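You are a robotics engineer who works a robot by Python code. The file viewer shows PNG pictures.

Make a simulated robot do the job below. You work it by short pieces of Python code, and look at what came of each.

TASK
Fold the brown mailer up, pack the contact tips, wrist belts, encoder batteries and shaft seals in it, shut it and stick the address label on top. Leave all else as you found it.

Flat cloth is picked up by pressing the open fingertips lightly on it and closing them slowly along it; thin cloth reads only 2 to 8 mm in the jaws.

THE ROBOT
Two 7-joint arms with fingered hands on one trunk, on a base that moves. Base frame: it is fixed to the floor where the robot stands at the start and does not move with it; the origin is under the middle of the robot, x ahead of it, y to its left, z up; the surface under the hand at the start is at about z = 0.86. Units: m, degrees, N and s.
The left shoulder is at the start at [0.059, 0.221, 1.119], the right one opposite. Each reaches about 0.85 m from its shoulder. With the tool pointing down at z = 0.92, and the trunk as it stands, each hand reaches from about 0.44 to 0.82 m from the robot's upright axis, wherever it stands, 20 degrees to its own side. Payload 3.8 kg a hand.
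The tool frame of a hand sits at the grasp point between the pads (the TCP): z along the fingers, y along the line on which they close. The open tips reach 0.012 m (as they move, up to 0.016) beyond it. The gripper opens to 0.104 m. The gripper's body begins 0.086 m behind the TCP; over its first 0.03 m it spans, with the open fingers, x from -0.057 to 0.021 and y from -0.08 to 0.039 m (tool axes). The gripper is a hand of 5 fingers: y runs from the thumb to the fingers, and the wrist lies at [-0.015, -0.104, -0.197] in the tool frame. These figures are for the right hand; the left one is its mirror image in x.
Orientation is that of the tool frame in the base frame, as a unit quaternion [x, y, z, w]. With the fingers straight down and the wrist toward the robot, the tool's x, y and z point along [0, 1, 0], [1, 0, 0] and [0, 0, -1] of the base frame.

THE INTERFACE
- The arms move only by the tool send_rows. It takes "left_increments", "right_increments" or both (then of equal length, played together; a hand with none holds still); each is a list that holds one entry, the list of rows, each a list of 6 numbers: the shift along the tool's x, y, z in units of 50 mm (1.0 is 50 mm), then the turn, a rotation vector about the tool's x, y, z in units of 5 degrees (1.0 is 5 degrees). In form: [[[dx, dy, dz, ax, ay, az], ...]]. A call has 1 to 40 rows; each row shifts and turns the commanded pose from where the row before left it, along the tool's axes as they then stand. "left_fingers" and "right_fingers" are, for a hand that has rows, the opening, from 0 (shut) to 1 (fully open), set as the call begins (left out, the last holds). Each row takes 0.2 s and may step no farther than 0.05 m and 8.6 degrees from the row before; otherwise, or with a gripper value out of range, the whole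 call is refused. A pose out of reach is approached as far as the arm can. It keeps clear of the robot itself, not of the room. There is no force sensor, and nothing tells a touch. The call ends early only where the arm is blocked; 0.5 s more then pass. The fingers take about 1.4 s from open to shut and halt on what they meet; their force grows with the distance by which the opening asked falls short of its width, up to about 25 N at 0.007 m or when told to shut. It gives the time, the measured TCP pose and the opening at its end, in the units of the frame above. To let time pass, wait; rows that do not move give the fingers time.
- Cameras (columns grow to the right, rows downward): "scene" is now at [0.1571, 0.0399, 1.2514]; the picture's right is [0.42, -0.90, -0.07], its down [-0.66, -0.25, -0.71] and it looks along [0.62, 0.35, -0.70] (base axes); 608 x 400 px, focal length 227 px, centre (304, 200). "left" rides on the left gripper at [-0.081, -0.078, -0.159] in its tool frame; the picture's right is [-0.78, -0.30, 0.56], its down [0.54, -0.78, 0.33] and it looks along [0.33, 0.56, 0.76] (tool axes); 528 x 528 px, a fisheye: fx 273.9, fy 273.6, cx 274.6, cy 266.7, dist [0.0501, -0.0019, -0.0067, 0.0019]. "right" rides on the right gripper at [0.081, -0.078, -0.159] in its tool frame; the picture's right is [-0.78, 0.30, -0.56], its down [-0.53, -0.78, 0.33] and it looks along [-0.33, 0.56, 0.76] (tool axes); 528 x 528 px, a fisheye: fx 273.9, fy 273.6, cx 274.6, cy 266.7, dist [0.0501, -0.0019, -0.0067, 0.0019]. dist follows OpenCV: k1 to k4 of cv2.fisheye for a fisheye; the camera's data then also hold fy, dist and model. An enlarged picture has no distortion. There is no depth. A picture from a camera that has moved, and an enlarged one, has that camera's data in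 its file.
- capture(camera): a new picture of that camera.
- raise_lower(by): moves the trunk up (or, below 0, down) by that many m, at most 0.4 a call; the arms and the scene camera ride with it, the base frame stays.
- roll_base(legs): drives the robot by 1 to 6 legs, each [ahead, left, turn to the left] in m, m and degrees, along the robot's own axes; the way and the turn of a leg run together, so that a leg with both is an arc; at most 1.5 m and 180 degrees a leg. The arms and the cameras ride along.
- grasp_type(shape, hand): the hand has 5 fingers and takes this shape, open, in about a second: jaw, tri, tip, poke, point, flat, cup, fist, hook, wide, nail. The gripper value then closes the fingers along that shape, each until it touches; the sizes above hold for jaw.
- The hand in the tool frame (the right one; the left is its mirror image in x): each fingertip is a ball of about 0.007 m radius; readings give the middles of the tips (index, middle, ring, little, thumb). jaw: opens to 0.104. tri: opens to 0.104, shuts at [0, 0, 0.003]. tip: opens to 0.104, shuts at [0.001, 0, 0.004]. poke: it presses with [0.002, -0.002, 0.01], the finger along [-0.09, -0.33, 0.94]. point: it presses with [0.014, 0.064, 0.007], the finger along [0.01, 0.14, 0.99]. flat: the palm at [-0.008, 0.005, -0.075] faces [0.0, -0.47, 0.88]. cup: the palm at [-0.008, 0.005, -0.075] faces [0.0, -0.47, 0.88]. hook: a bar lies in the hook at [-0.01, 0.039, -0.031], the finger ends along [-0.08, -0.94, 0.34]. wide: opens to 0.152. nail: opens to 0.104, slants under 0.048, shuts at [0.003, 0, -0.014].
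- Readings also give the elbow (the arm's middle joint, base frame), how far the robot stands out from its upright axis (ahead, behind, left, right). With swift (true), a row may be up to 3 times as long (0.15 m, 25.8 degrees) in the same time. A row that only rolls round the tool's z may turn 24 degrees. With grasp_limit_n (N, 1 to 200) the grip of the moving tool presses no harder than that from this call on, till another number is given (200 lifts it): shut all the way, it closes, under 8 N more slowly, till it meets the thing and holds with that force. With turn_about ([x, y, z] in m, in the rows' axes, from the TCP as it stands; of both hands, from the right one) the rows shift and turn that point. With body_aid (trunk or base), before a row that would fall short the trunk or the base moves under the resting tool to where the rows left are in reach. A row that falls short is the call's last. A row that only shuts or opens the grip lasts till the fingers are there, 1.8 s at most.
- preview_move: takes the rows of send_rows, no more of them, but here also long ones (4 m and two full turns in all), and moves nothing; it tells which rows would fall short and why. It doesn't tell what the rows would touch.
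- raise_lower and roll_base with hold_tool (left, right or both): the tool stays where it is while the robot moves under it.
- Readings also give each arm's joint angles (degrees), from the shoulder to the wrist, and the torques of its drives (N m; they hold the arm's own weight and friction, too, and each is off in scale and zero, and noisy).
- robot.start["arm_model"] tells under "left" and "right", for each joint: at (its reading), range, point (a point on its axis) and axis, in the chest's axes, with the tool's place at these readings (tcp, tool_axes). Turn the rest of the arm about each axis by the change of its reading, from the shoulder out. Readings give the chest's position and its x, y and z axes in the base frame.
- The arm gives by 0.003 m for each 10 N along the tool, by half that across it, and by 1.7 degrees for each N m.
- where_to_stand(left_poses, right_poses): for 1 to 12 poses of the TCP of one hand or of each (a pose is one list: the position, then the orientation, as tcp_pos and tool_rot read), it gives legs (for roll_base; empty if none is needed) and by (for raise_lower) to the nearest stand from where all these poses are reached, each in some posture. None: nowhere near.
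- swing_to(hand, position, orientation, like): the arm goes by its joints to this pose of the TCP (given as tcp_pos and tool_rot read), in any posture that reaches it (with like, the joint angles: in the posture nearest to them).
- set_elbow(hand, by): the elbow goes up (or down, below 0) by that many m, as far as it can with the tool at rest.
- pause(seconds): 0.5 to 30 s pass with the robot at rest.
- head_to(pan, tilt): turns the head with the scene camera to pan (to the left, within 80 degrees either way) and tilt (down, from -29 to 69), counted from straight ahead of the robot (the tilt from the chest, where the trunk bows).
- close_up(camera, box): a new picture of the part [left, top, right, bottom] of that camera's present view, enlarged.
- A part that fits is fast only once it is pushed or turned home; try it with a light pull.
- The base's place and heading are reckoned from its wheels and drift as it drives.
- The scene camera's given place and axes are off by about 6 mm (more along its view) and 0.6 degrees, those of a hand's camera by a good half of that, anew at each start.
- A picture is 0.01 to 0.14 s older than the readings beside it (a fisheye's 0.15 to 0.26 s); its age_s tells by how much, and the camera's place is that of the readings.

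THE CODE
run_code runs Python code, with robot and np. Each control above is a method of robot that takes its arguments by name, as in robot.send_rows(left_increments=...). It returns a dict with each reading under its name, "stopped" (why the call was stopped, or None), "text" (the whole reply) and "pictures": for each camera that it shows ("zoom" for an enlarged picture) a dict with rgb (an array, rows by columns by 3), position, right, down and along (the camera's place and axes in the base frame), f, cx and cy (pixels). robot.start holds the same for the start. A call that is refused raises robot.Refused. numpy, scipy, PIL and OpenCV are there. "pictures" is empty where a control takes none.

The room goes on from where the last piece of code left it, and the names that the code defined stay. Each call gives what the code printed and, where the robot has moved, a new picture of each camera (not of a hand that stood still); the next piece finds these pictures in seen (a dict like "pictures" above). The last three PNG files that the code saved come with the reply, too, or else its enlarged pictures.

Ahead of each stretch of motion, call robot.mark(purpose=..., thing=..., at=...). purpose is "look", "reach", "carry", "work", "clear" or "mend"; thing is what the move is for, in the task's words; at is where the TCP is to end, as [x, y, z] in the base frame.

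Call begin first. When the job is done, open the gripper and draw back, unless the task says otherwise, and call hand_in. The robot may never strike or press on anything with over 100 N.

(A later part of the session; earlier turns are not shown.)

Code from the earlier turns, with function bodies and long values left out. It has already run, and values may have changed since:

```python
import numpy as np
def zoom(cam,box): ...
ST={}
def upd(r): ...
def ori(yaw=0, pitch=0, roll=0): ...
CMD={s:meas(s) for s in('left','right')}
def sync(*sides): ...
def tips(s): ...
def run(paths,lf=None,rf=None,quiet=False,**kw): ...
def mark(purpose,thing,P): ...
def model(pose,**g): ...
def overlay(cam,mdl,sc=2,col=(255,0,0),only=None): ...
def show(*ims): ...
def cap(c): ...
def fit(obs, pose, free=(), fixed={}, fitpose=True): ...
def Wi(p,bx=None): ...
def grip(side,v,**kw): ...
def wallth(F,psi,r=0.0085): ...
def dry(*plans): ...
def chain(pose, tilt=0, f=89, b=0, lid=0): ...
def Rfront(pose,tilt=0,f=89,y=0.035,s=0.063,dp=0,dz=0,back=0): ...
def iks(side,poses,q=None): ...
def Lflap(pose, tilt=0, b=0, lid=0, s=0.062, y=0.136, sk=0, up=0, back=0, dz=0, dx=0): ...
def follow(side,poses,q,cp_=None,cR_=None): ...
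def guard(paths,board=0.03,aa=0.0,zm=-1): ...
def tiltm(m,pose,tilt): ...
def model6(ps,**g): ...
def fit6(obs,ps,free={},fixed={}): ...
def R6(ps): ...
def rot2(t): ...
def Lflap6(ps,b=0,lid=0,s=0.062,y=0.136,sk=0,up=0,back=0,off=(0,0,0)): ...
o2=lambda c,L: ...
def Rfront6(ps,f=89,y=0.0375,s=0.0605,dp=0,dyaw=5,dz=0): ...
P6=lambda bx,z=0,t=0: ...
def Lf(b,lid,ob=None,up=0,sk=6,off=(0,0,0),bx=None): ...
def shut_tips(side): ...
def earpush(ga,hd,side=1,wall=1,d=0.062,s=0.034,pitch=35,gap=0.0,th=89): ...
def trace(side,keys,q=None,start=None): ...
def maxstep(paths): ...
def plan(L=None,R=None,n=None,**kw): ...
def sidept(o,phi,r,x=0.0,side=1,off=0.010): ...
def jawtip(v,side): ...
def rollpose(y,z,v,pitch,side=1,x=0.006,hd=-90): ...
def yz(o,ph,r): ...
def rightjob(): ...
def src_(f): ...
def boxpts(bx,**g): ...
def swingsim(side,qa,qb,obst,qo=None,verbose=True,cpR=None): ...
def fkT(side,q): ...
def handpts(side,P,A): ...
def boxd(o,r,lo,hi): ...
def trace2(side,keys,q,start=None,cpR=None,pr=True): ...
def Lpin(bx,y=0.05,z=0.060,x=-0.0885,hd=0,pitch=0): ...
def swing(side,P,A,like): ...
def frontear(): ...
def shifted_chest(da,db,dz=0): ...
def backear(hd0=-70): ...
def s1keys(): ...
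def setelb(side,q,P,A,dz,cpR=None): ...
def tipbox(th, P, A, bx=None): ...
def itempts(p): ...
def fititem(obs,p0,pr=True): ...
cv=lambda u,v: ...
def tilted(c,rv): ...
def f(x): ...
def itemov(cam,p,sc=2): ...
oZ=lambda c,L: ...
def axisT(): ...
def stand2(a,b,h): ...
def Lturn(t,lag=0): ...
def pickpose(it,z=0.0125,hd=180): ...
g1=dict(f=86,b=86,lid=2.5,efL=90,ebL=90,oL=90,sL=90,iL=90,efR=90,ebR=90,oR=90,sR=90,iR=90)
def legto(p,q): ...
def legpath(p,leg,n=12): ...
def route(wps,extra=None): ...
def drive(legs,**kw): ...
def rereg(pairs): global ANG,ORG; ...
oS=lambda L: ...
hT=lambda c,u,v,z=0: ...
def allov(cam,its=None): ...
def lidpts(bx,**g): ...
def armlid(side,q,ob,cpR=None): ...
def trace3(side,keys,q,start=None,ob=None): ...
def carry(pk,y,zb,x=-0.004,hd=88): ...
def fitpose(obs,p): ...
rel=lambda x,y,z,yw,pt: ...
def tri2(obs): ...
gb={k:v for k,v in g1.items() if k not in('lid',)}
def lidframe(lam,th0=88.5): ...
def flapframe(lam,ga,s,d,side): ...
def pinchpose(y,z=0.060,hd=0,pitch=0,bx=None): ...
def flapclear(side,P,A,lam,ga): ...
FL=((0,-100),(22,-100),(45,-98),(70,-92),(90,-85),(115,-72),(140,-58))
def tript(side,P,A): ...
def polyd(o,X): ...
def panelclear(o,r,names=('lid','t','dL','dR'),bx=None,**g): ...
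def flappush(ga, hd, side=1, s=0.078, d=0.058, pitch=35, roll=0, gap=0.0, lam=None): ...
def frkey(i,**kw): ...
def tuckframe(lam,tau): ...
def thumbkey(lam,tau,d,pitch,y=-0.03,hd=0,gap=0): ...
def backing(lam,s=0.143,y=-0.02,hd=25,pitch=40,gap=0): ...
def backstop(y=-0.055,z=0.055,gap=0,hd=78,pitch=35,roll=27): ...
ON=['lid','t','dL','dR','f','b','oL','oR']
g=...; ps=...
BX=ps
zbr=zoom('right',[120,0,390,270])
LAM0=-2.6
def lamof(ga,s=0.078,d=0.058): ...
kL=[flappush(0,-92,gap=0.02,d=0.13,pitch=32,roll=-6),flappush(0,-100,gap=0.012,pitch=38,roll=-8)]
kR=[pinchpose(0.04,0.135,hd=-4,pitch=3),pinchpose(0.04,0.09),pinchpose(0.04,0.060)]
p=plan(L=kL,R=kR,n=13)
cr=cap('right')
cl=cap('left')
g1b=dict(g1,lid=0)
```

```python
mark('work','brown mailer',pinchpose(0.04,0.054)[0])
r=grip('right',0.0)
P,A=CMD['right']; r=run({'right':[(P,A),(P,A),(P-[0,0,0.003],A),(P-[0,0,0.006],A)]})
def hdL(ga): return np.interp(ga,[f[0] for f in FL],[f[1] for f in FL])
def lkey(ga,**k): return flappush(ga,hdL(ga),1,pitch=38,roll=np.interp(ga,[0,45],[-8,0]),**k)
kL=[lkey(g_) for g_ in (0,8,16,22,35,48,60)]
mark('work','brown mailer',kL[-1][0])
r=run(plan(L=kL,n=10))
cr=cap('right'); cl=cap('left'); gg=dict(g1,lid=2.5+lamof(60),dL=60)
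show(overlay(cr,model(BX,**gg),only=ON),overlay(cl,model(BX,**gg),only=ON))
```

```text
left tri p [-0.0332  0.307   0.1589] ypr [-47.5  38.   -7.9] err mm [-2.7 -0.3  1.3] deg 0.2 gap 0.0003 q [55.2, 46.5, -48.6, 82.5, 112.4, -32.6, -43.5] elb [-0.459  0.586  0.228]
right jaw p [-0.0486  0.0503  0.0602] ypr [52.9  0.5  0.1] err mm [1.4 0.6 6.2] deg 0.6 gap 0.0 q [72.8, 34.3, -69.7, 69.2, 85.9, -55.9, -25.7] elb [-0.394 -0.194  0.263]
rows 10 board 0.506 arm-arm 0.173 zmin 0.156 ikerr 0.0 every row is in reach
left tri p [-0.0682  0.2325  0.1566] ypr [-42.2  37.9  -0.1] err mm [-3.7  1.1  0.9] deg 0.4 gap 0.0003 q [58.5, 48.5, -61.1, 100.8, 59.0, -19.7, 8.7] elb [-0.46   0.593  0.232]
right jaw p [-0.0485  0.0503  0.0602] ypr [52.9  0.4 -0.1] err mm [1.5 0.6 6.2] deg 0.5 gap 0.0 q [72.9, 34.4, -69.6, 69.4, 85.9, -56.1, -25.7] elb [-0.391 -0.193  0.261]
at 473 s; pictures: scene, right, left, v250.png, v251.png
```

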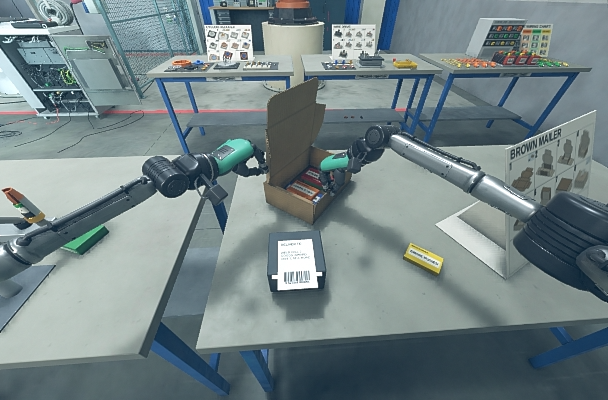

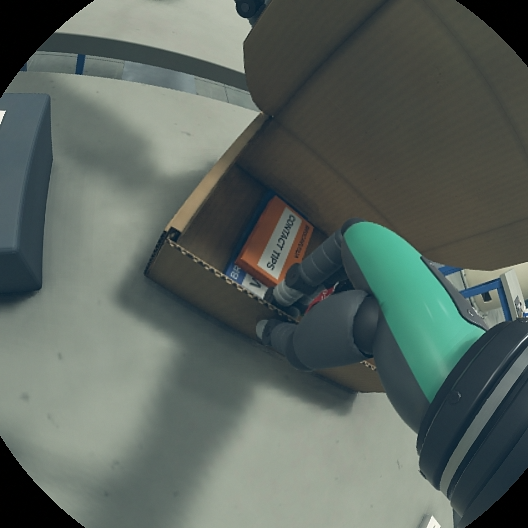

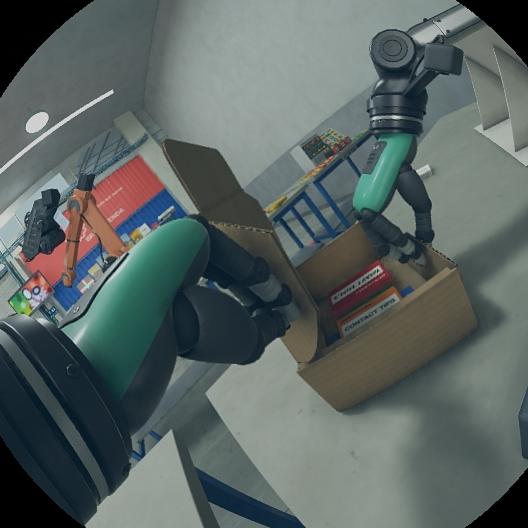

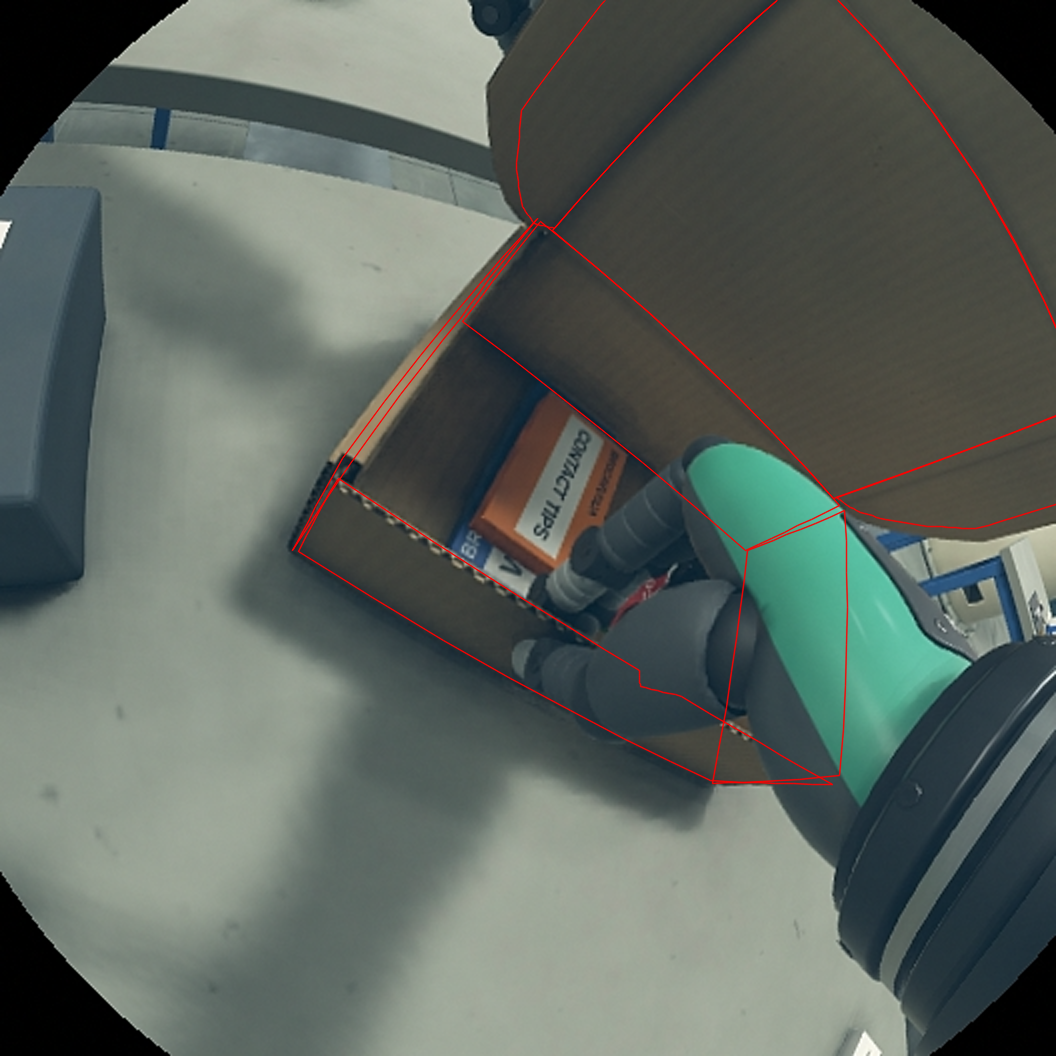

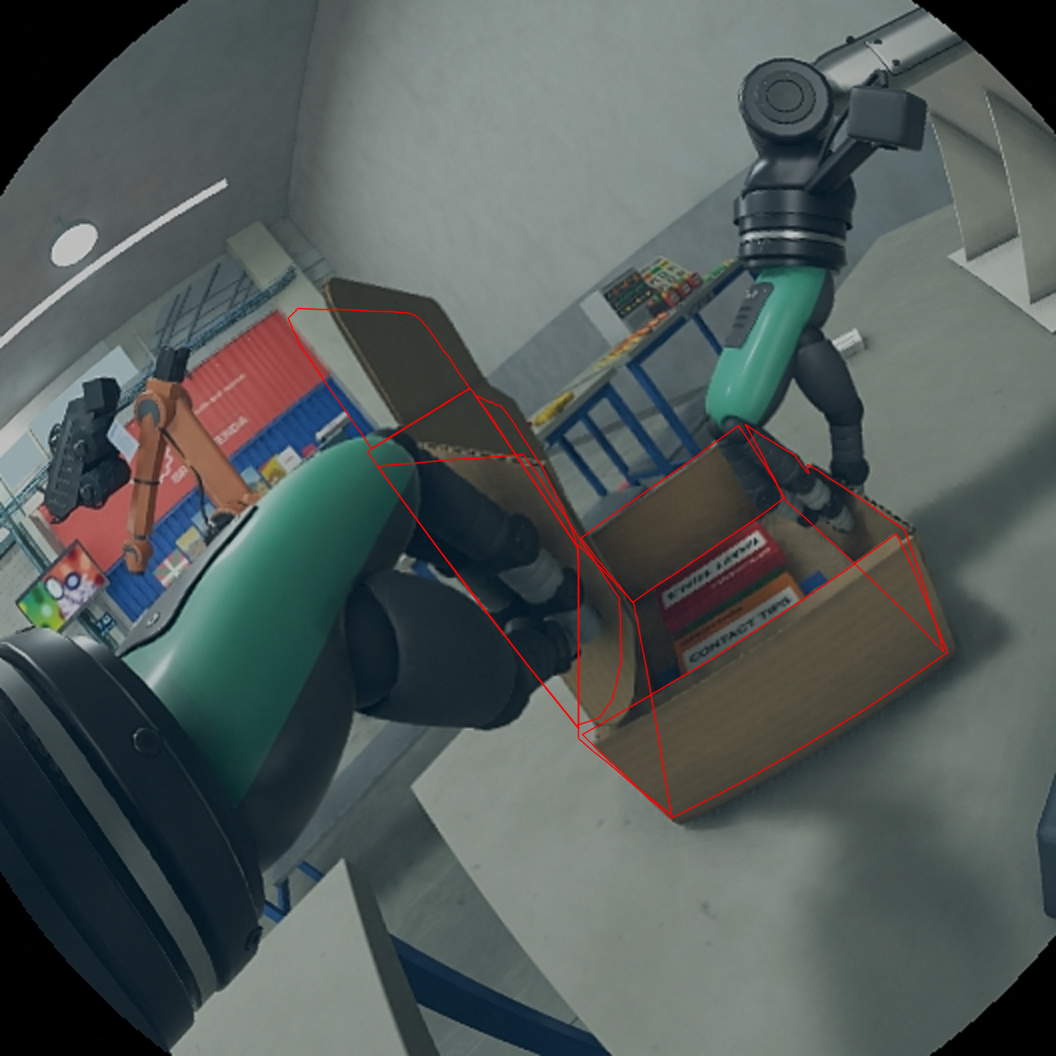

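```python
def lkey(ga,**k): return flappush(ga,hdL(ga),1,pitch=38,roll=0,lam=lamof(ga)+3,d=0.056,**k)
kL=[lkey(g_) for g_ in (75,90,103,116)]
r=run(plan(L=kL,n=7))
cr=cap('right'); cl=cap('left'); gg=dict(g1,lid=2.5+lamof(116)+3,dL=116)
show(overlay(cr,model(BX,**gg),only=ON),overlay(cl,model(BX,**gg),only=ON))
```

```text
rows 7 board 0.402 arm-arm 0.072 zmin 0.091 ikerr 0.0001 every row is in reach
left tri p [-0.0272  0.1973  0.1693] ypr [-18.9  38.   -0.2] err mm [-3.5  0.8  0.6] deg 0.2 gap 0.0003 q [47.2, 25.4, -45.2, 99.5, 7.3, -46.3, 39.9] elb [-0.437  0.495  0.159]
right jaw p [-0.0475  0.0496  0.0604] ypr [52.6  0.5 -0. ] err mm [ 2.6 -0.   6.4] deg 0.5 gap 0.0 q [72.9, 34.5, -69.6, 69.3, 85.8, -55.8, -25.4] elb [-0.394 -0.194  0.264]
at 475 s; pictures: scene, left, v252.png, v253.png
```

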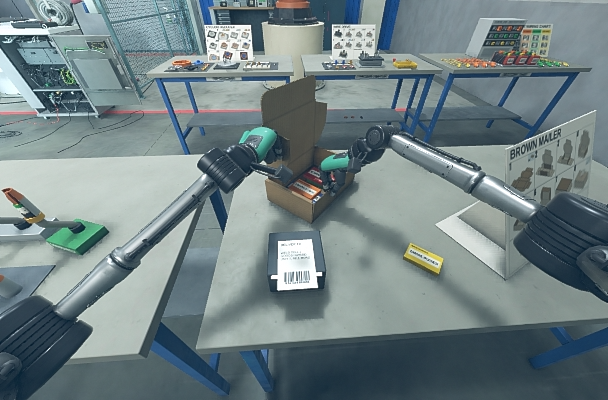

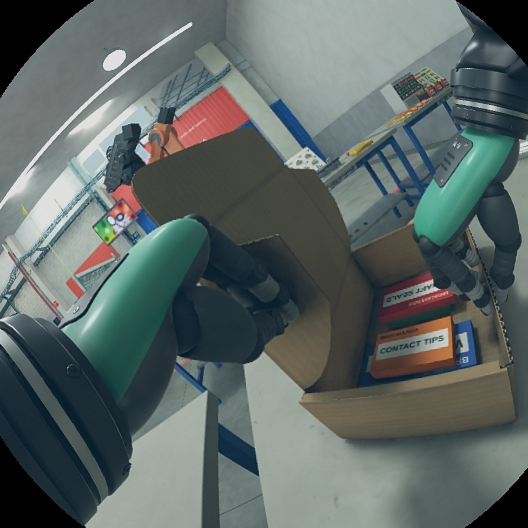

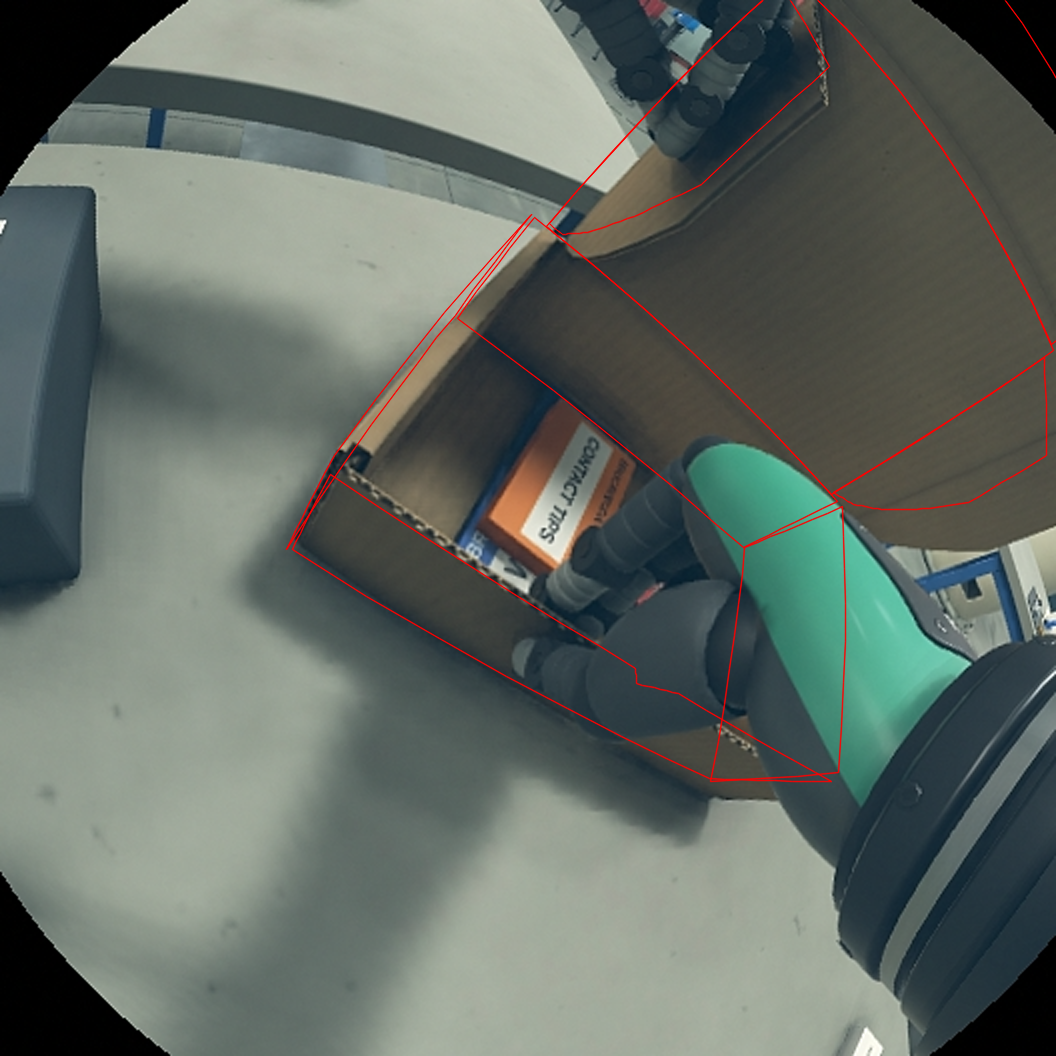

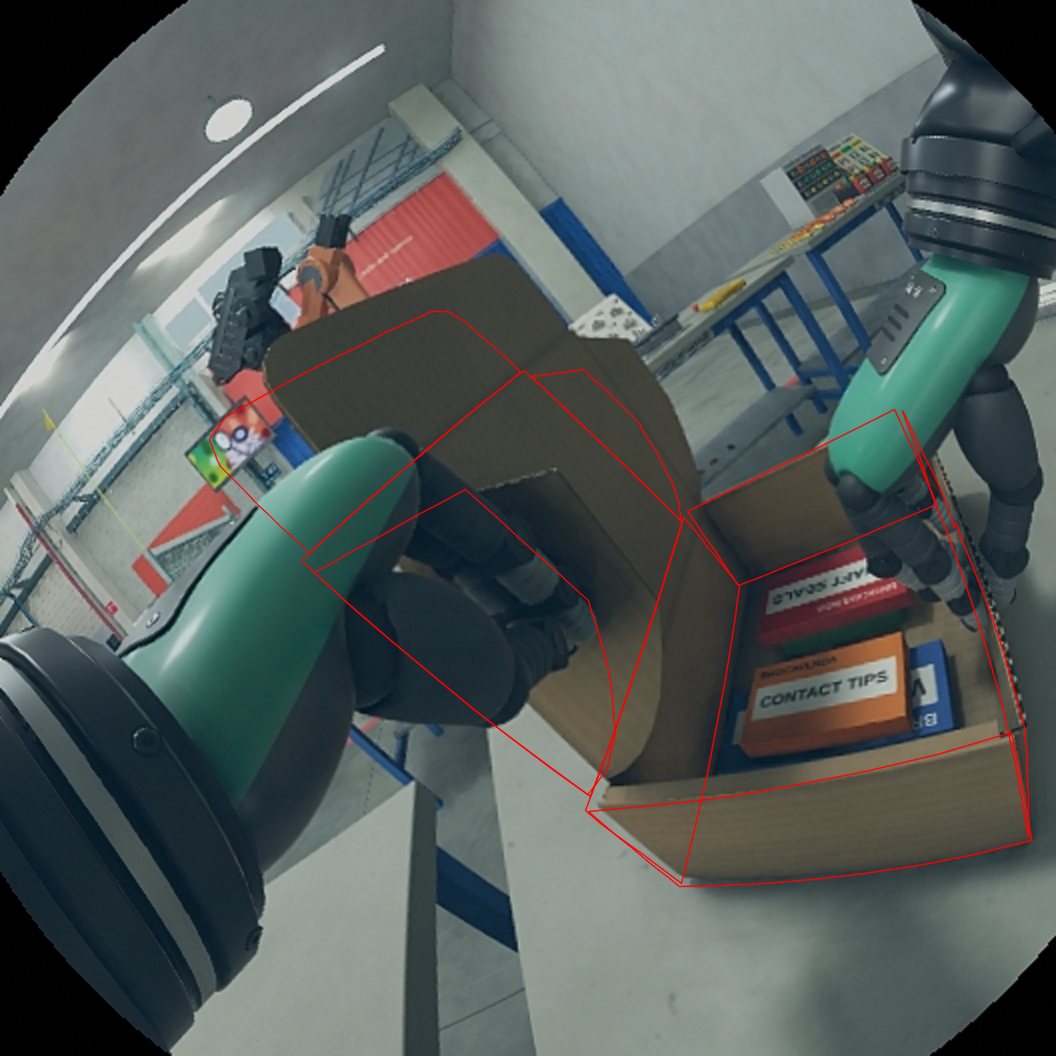

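```python
gb2={k:v for k,v in g1.items() if k not in('lid',)}
ps,g=fit(o2(cl,[('dL',5,555,469),('lid',3,567,333),('dR',5,631,340),('t',3,265,360),('t',6,500,254),('base',1,1026,835)])+o2(cr,[('dL',4,826,103),('f',2,350,472)]),BX,{'lid':2.5,'dL':110},fixed=gb2)
show(overlay(cr,model(ps,**g),only=ON),overlay(cl,model(ps,**g),only=ON))
def flapcoords(X,ps,lam,ga,side):
    X0,n,es,ed=flapframe(lam,ga,0,0,side); v=Wi(X,ps)-X0; return np.round([v@es,v@ed,v@n],4)
print([flapcoords(x,ps,g['lid']-2.5,g['dL'],1) for x in tips('left')])
```

```text
pose [ 0.0354  0.074  46.8072] {'f': 86.0, 'b': 86.0, 'efL': 90.0, 'ebL': 90.0, 'oL': 90.0, 'sL': 90.0, 'iL': 90.0, 'efR': 90.0, 'ebR': 90.0, 'oR': 90.0, 'sR': 90.0, 'iR': 90.0, 'lid': -1.9, 'dL': 105.5} res mm [14.6  5.2  6.5 10.6  8.3  6.2 55.6  7.3]
[array([ 0.08  ,  0.0545, -0.0198]), array([ 0.0813,  0.0382, -0.0242]), array([ 0.1321,  0.0337, -0.072 ]), array([ 0.1352,  0.0234, -0.0772]), array([ 0.0827,  0.0477, -0.0231])]
at 475 s; pictures: v254.png, v255.png
```

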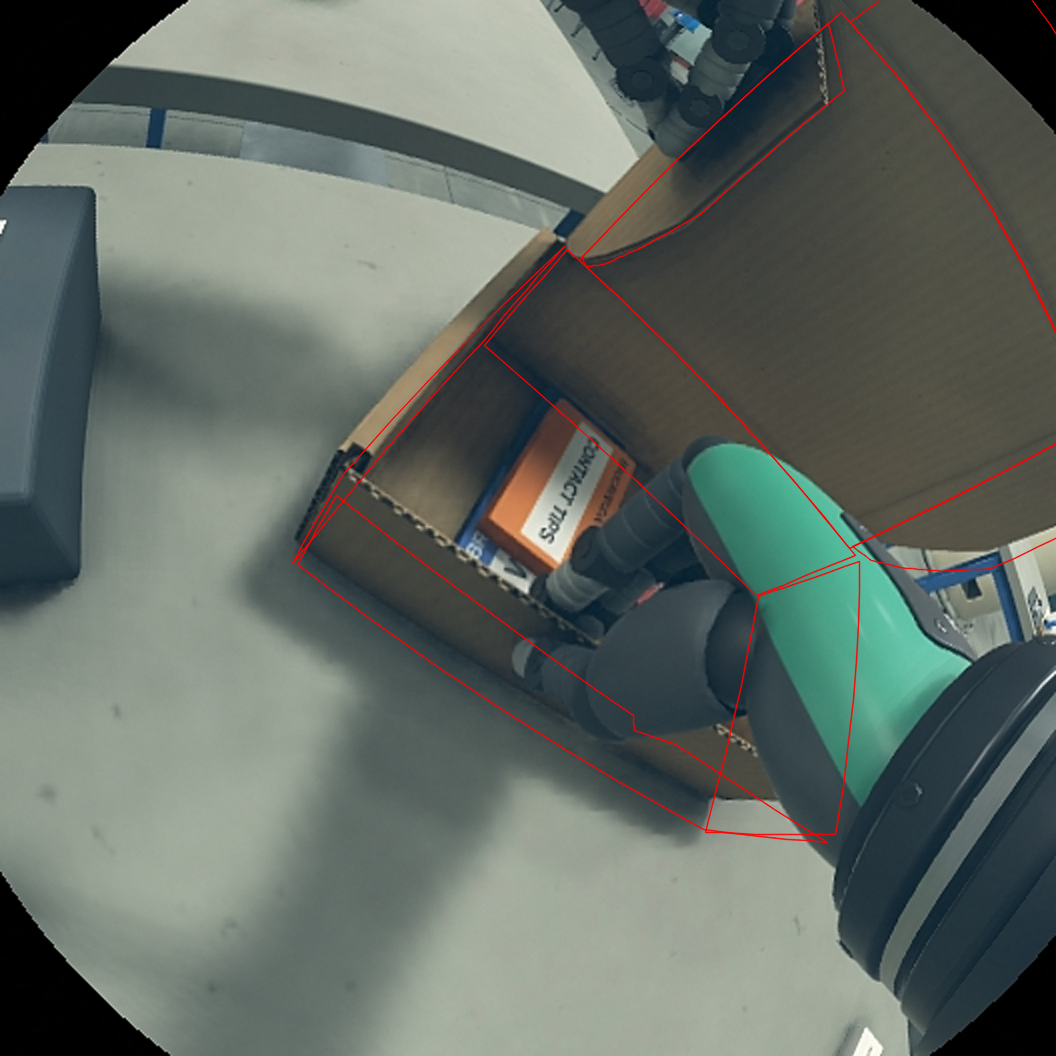

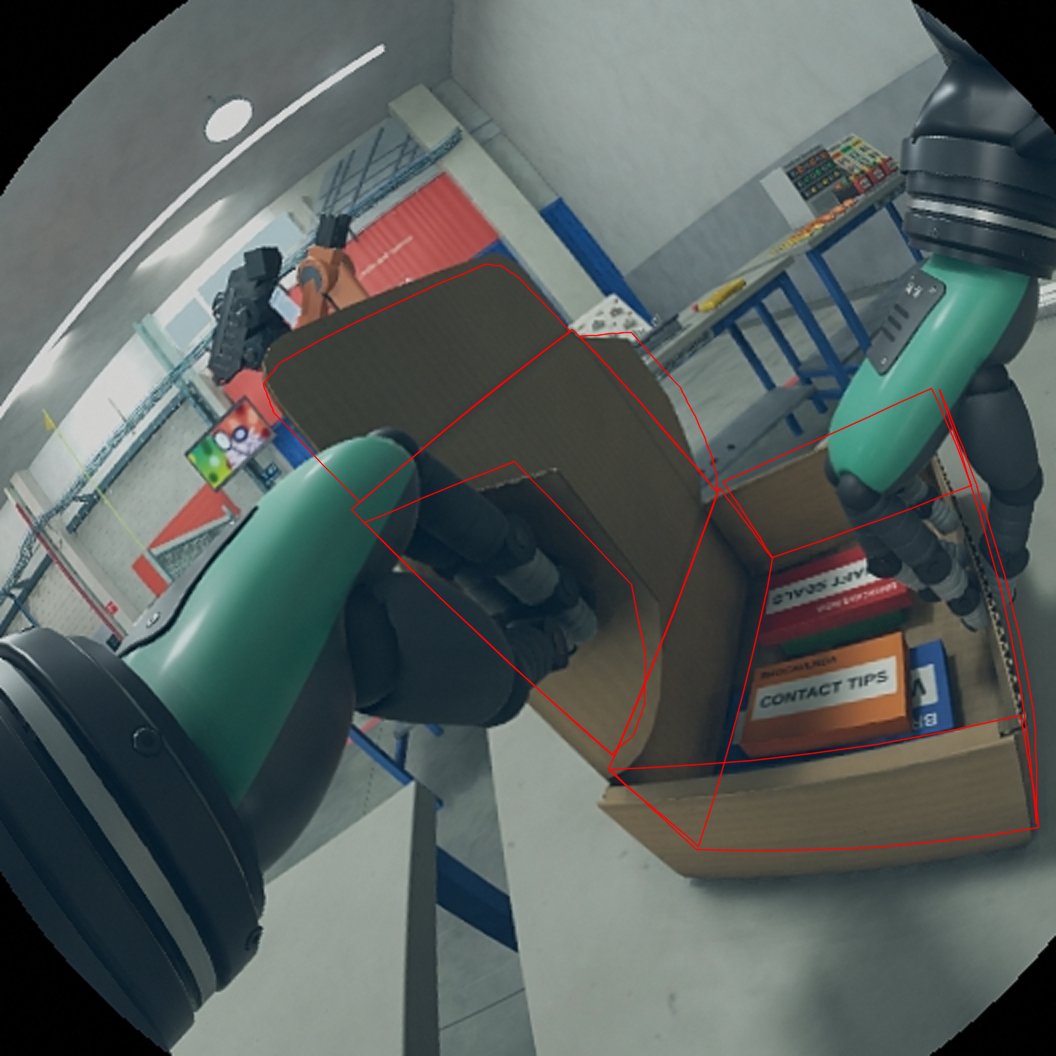

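```python
ps,g=fit(o2(cl,[('dL',5,555,469),('lid',3,567,333),('dR',5,631,340),('t',3,265,360),('t',6,500,254),('base',1,1026,835),('dL',0,608,783)])+o2(cr,[('dL',5,826,103),('f',2,350,472)]),BX,{'lid':2.5,'dL':110},fixed=gb2)
show(overlay(cl,model(ps,**g),only=ON))
print([flapcoords(x,ps,g['lid']-2.5,g['dL'],1) for x in tips('left')])
```

```text
pose [ 0.0367  0.0868 50.0139] {'f': 86.0, 'b': 86.0, 'efL': 90.0, 'ebL': 90.0, 'oL': 90.0, 'sL': 90.0, 'iL': 90.0, 'efR': 90.0, 'ebR': 90.0, 'oR': 90.0, 'sR': 90.0, 'iR': 90.0, 'lid': 5.8, 'dL': 112.1} res mm [2.5 3.6 6.3 3.  3.  1.9 6.3 1.3 4.5]
[array([ 0.0871,  0.0485, -0.0141]), array([ 0.0865,  0.0316, -0.0157]), array([ 0.1379,  0.0129, -0.0591]), array([ 0.1398,  0.0015, -0.0624]), array([ 0.0891,  0.0409, -0.0161])]
at 475 s; pictures: v256.png
```

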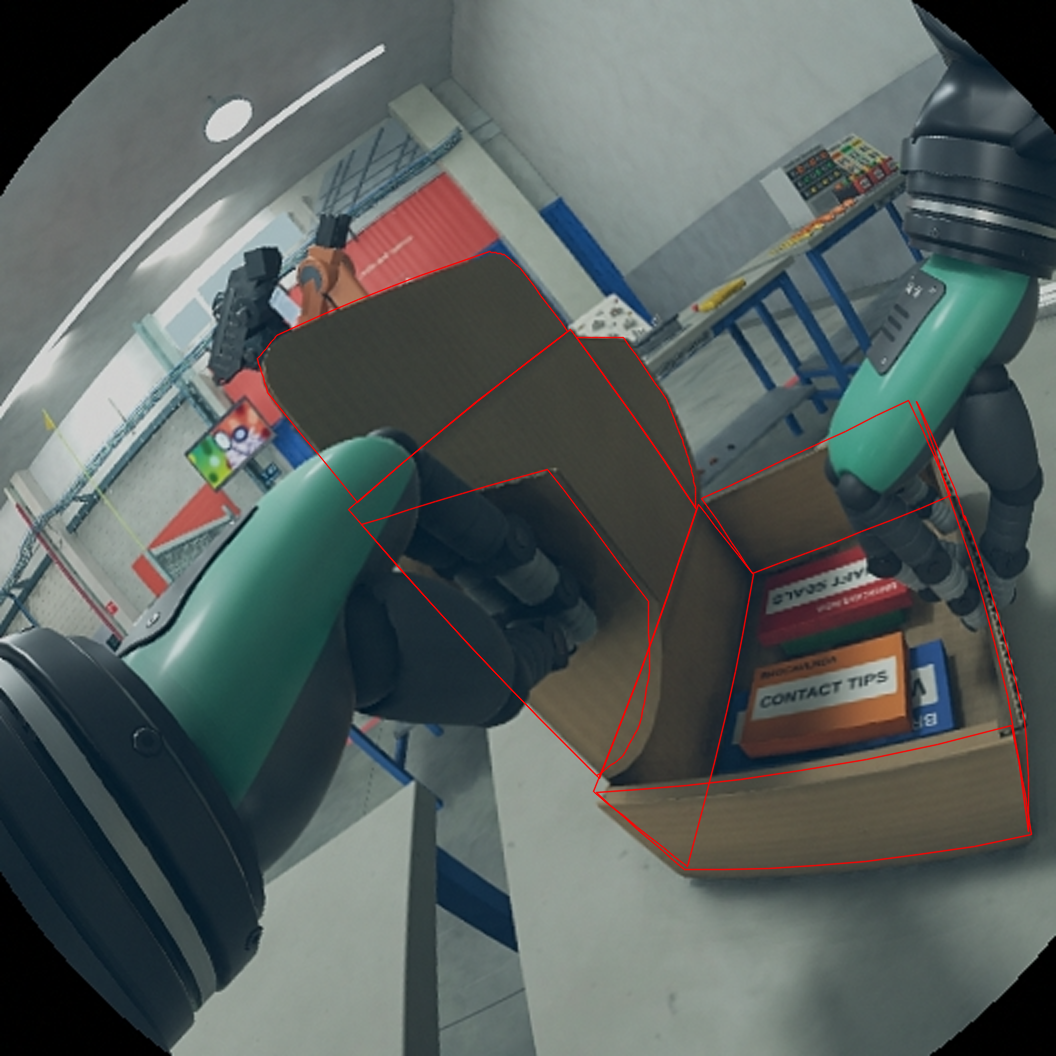

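```python
BX=(0.037,0.090,50.2)
kL=[flappush(128,-60,1,pitch=38,lam=0,d=0.047,s=0.083),flappush(145,-50,1,pitch=36,lam=-4,d=0.050,s=0.082)]
trace2('left',kL,np.array(ST['left_joint angles']))
print([np.round(Wi(k[0]),3) for k in [CMD['left']]+kL])
r=run(plan(L=kL,n=6))
cr=cap('right'); cl=cap('left'); gg=dict(g1,lid=-1.5,dL=145)
show(overlay(cr,model(BX,**gg),only=ON),overlay(cl,model(BX,**gg),only=ON))
```

```text
[0.043 0.101 0.167] [47, 17, -45, 95, -6, -53, 46] elb [-0.43  0.46  0.15] {'printer': 0.125, 'yellow': 0.298, 'brd': 0.364, 'table': 0.118, '-err': -0.0}
[0.052 0.084 0.168] [50, 9, -45, 87, -15, -62, 51] elb [-0.42  0.42  0.16] {'printer': 0.117, 'yellow': 0.284, 'brd': 0.332, 'table': 0.104, '-err': -0.0}
[array([0.043, 0.115, 0.169]), array([0.043, 0.101, 0.167]), array([0.052, 0.084, 0.168])]
rows 6 board 0.332 arm-arm 0.004 zmin 0.083 ikerr 0.0 every row is in reach
left tri p [0.0017 0.184  0.1694] ypr [-0.  36.4 -0.3] err mm [-4.2 -0.2  1.4] deg 0.6 gap 0.0003 q [49.5, 9.7, -44.7, 88.6, -14.8, -62.1, 51.0] elb [-0.419  0.421  0.155]
right jaw p [-0.0476  0.0497  0.0603] ypr [52.7  0.6 -0. ] err mm [2.4 0.  6.3] deg 0.6 gap 0.0 q [72.8, 34.5, -69.6, 69.3, 85.8, -55.8, -25.5] elb [-0.394 -0.191  0.265]
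at 477 s; pictures: scene, left, v257.png, v258.png
```

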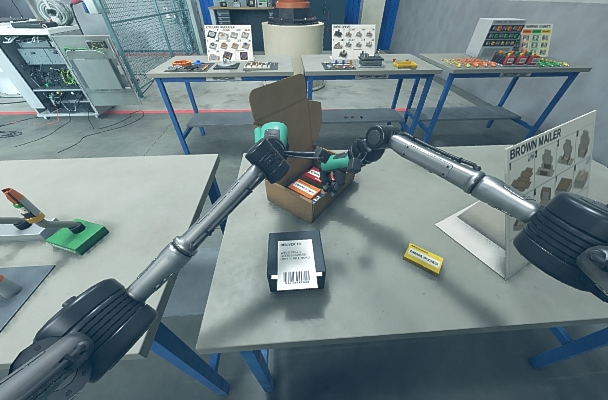

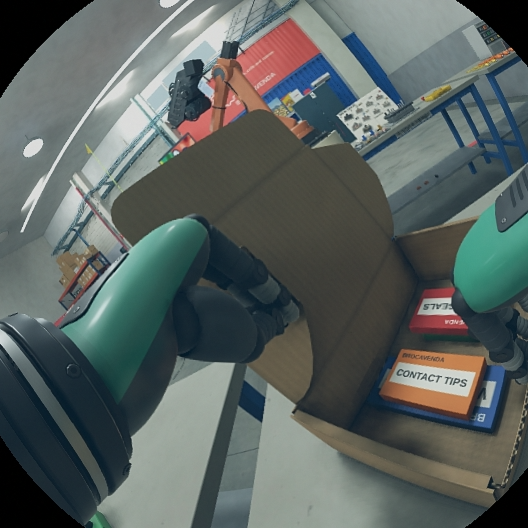

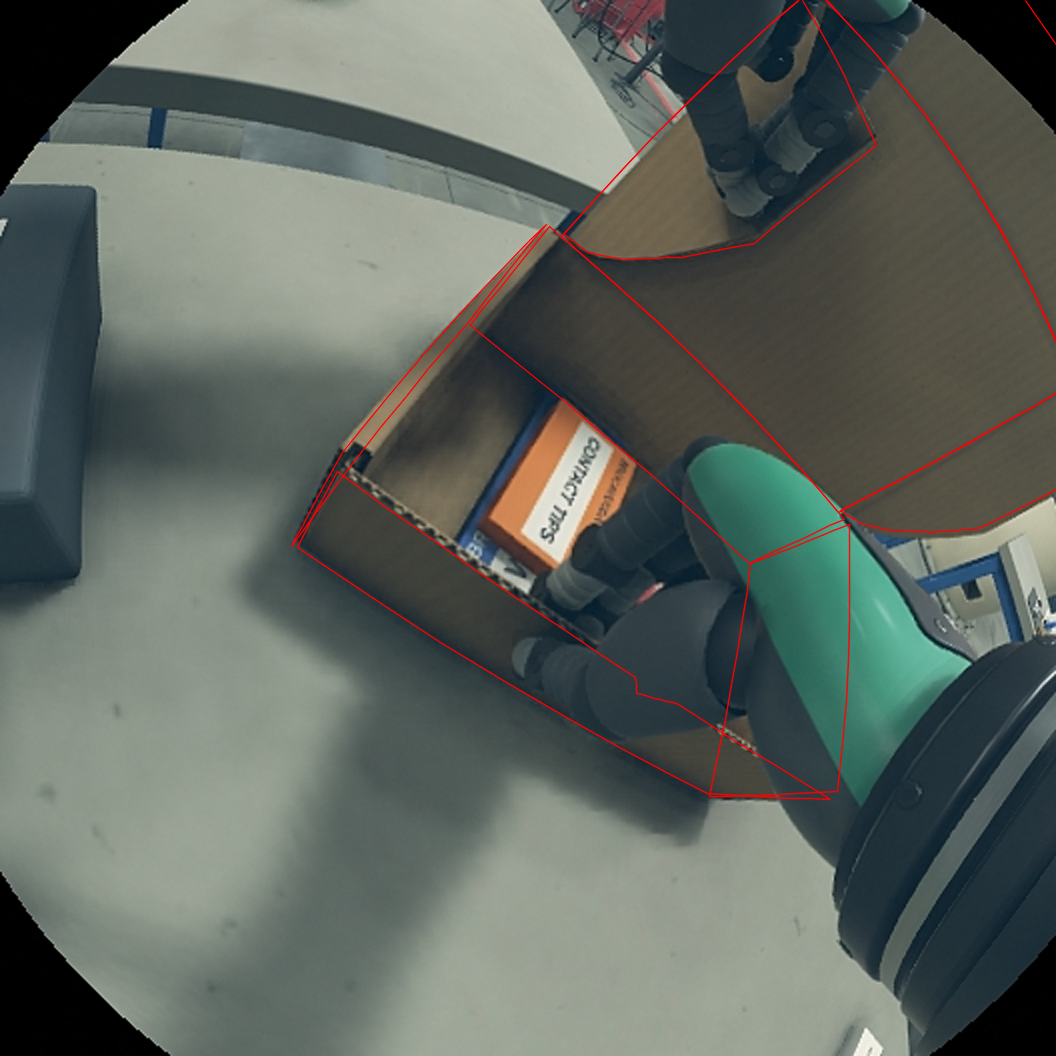

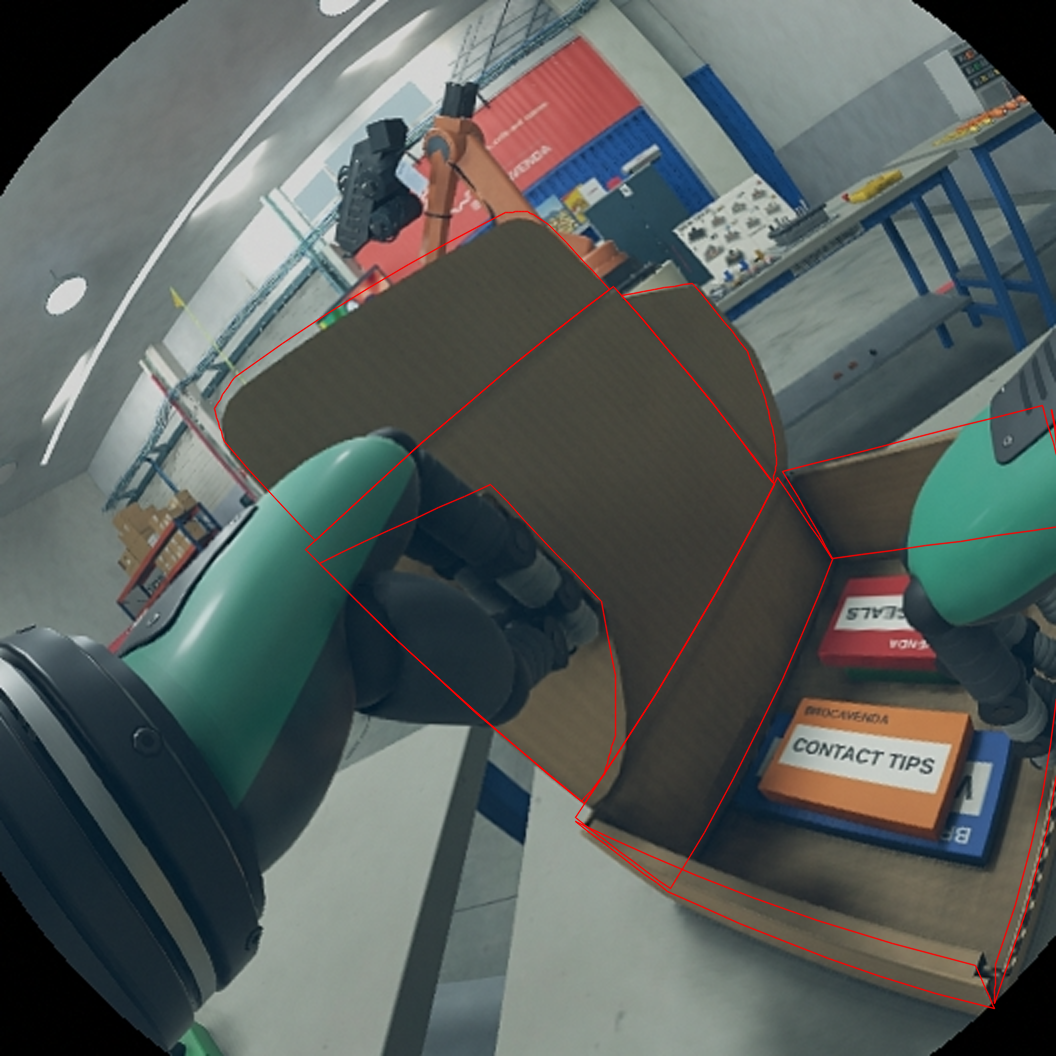

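```python
kL=[flappush(120,-58,1,pitch=36,lam=0,d=0.052,s=0.082),flappush(92,-64,1,pitch=32,lam=1,d=0.056,s=0.082,gap=0.004),(np.array([-0.12,0.275,0.17]),ori(-14,22)),(np.array([-0.17,0.33,0.17]),ori(-10,10))]
mark('clear','brown mailer',kL[-1][0])
r=run(plan(L=kL,aa=-0.005))
cr=cap('right'); cl=cap('left'); gg=dict(g1,lid=2,dL=97)
show(overlay(cr,model(BX,**gg),only=ON),overlay(cl,model(BX,**gg),only=ON))
```

```text
rows 9 board 0.345 arm-arm 0.018 zmin 0.079 ikerr 0.0 every row is in reach
left tri p [-0.1707  0.3293  0.1716] ypr [-10.4  10.2   0.1] err mm [-0.7 -0.7  1.6] deg 0.5 gap 0.0003 q [41.8, 46.6, -31.5, 125.9, 37.1, -83.3, 38.0] elb [-0.49   0.59   0.192]
right jaw p [-0.0479  0.0497  0.0603] ypr [52.7  0.5 -0. ] err mm [2.2 0.  6.3] deg 0.5 gap 0.0 q [72.9, 34.5, -69.6, 69.4, 85.8, -55.9, -25.4] elb [-0.397 -0.195  0.263]
at 480 s; pictures: scene, left, v259.png, v260.png
```

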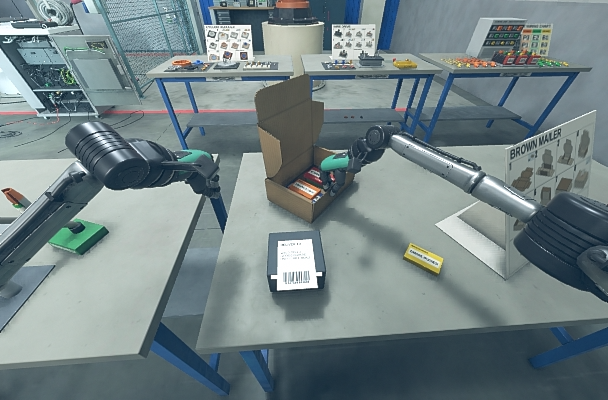

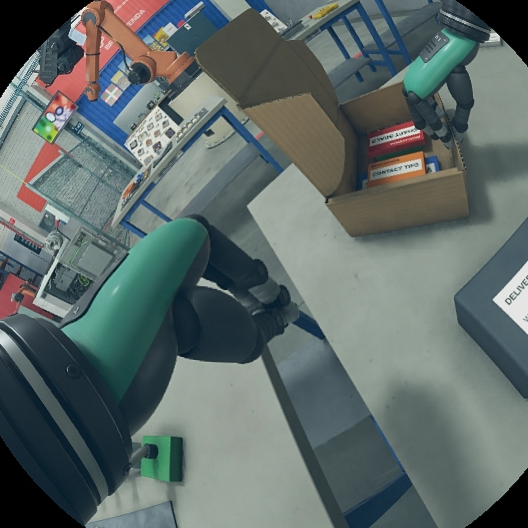

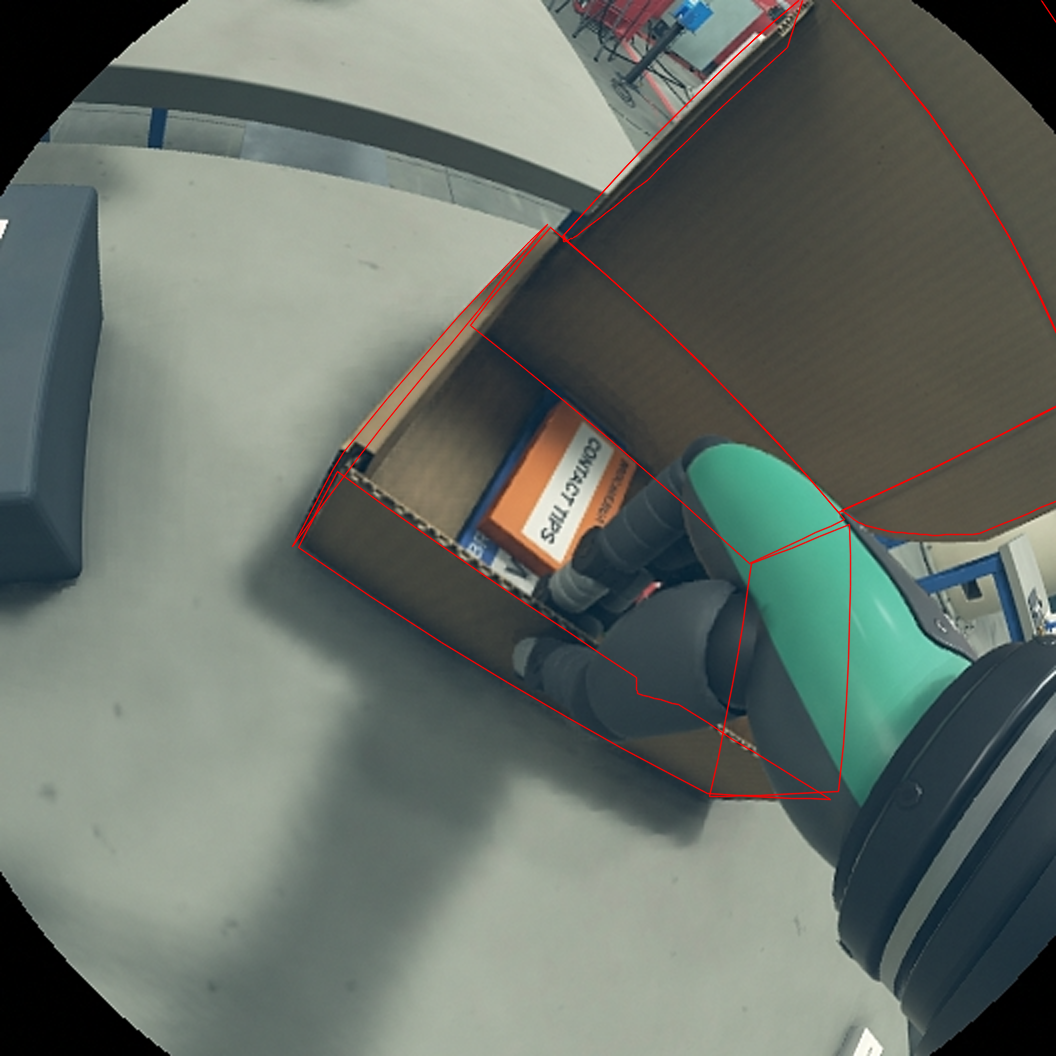

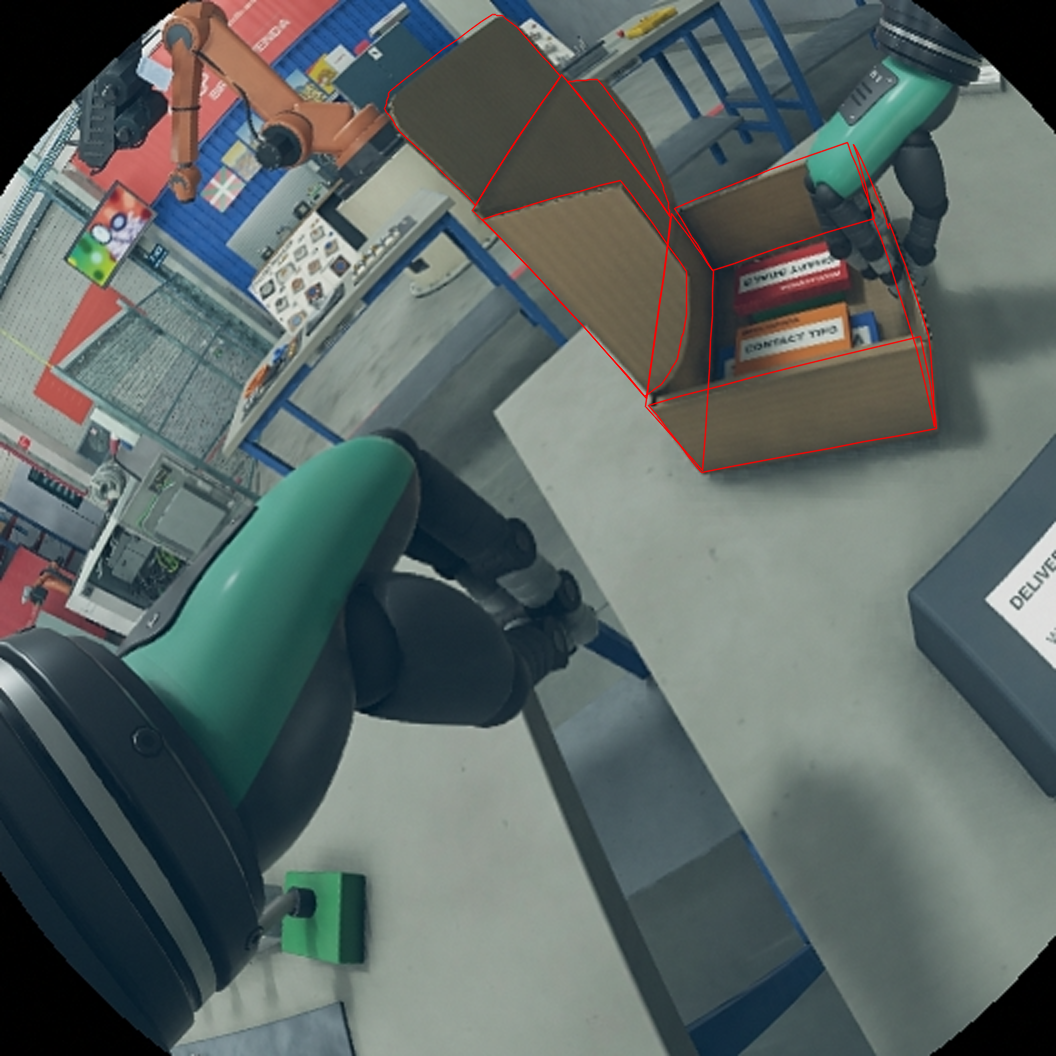

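```python
z=zoom('right',[260,0,420,160]); 
m1=model(BX,**dict(g1,lid=2,dL=90)); 
im=overlay(z,m1,only=['dL','oL','b'])
show(im)
```

```text
at 480 s; pictures: v261.png
```

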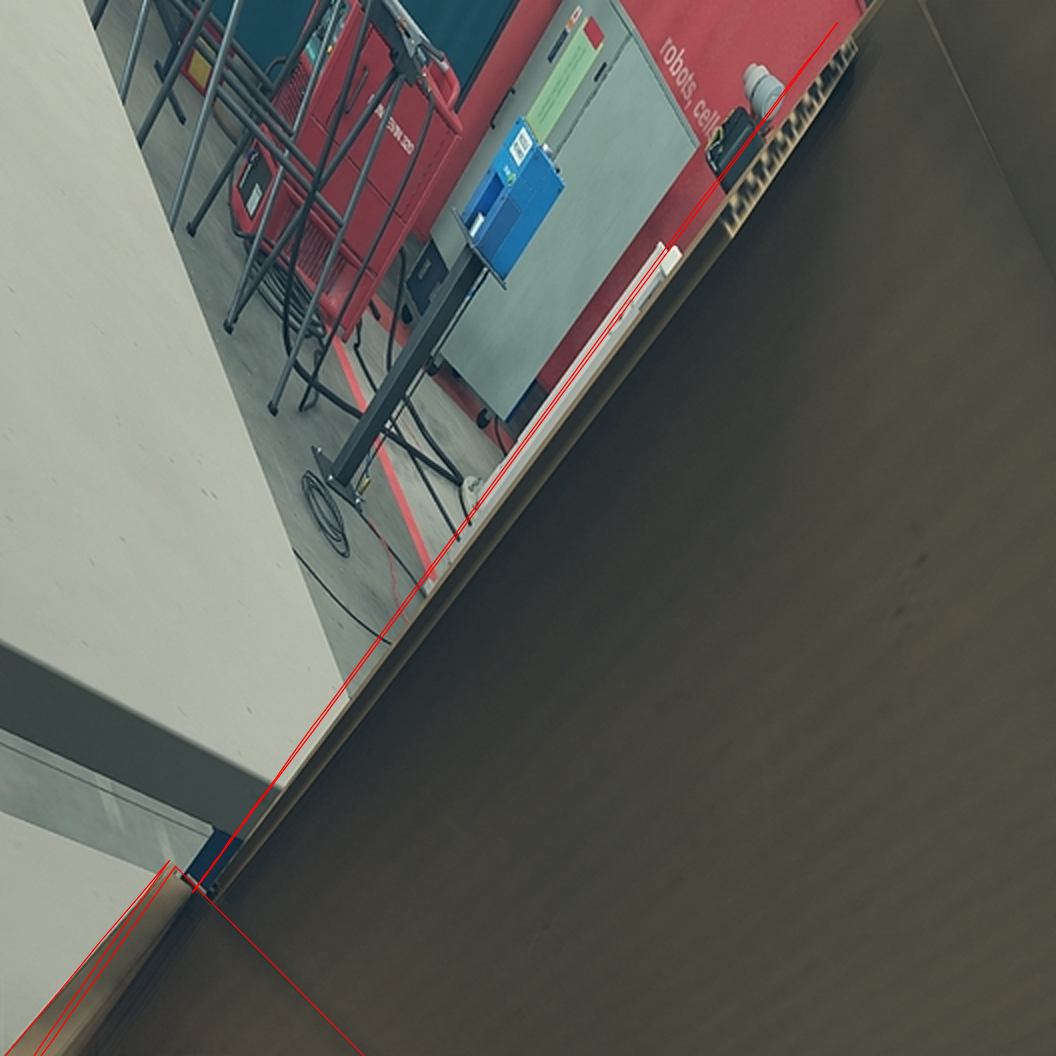

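```python
P0,A0=CMD['right']; P0=P0+[0,0,0.0065]
k=[(P0,A0)]+[(np.array([*(P0[:2]*(1-t)+np.array([-0.092,0.168])*t),0.0605]),ori(52.6*(1-t)+4*t,0,0)) for t in(0.33,0.66,1)]
trace2('right',k,np.array(ST['right_joint angles']))
p=plan(R=k,n=14,aa=-0.05)
```

```text
[-0.087  0.041  0.06 ] [73, 34, -70, 70, 85, -56, -25] elb [-0.39 -0.19  0.26] {'printer': 0.123, 'yellow': 0.184, 'brd': 0.122, 'table': 0.091, '-err': -0.0}
[-0.066  0.077  0.06 ] [74, 35, -75, 81, 67, -54, 10] elb [-0.39 -0.19  0.26] {'printer': 0.103, 'yellow': 0.187, 'brd': 0.128, 'table': 0.096, '-err': -0.0}
[-0.044  0.112  0.06 ] [75, 30, -78, 86, 50, -61, 40] elb [-0.38 -0.17  0.26] {'printer': 0.082, 'yellow': 0.181, 'brd': 0.147, 'table': 0.096, '-err': -0.0}
[-0.023  0.149  0.06 ] [75, 22, -79, 86, 39, -74, 63] elb [-0.37 -0.13  0.26] {'printer': 0.068, 'yellow': 0.171, 'brd': 0.149, 'table': 0.096, '-err': -0.0}
rows 14 board 0.122 arm-arm 0.029 zmin 0.096 ikerr 0.0 every row is in reach
at 480 s; pictures: scene
```

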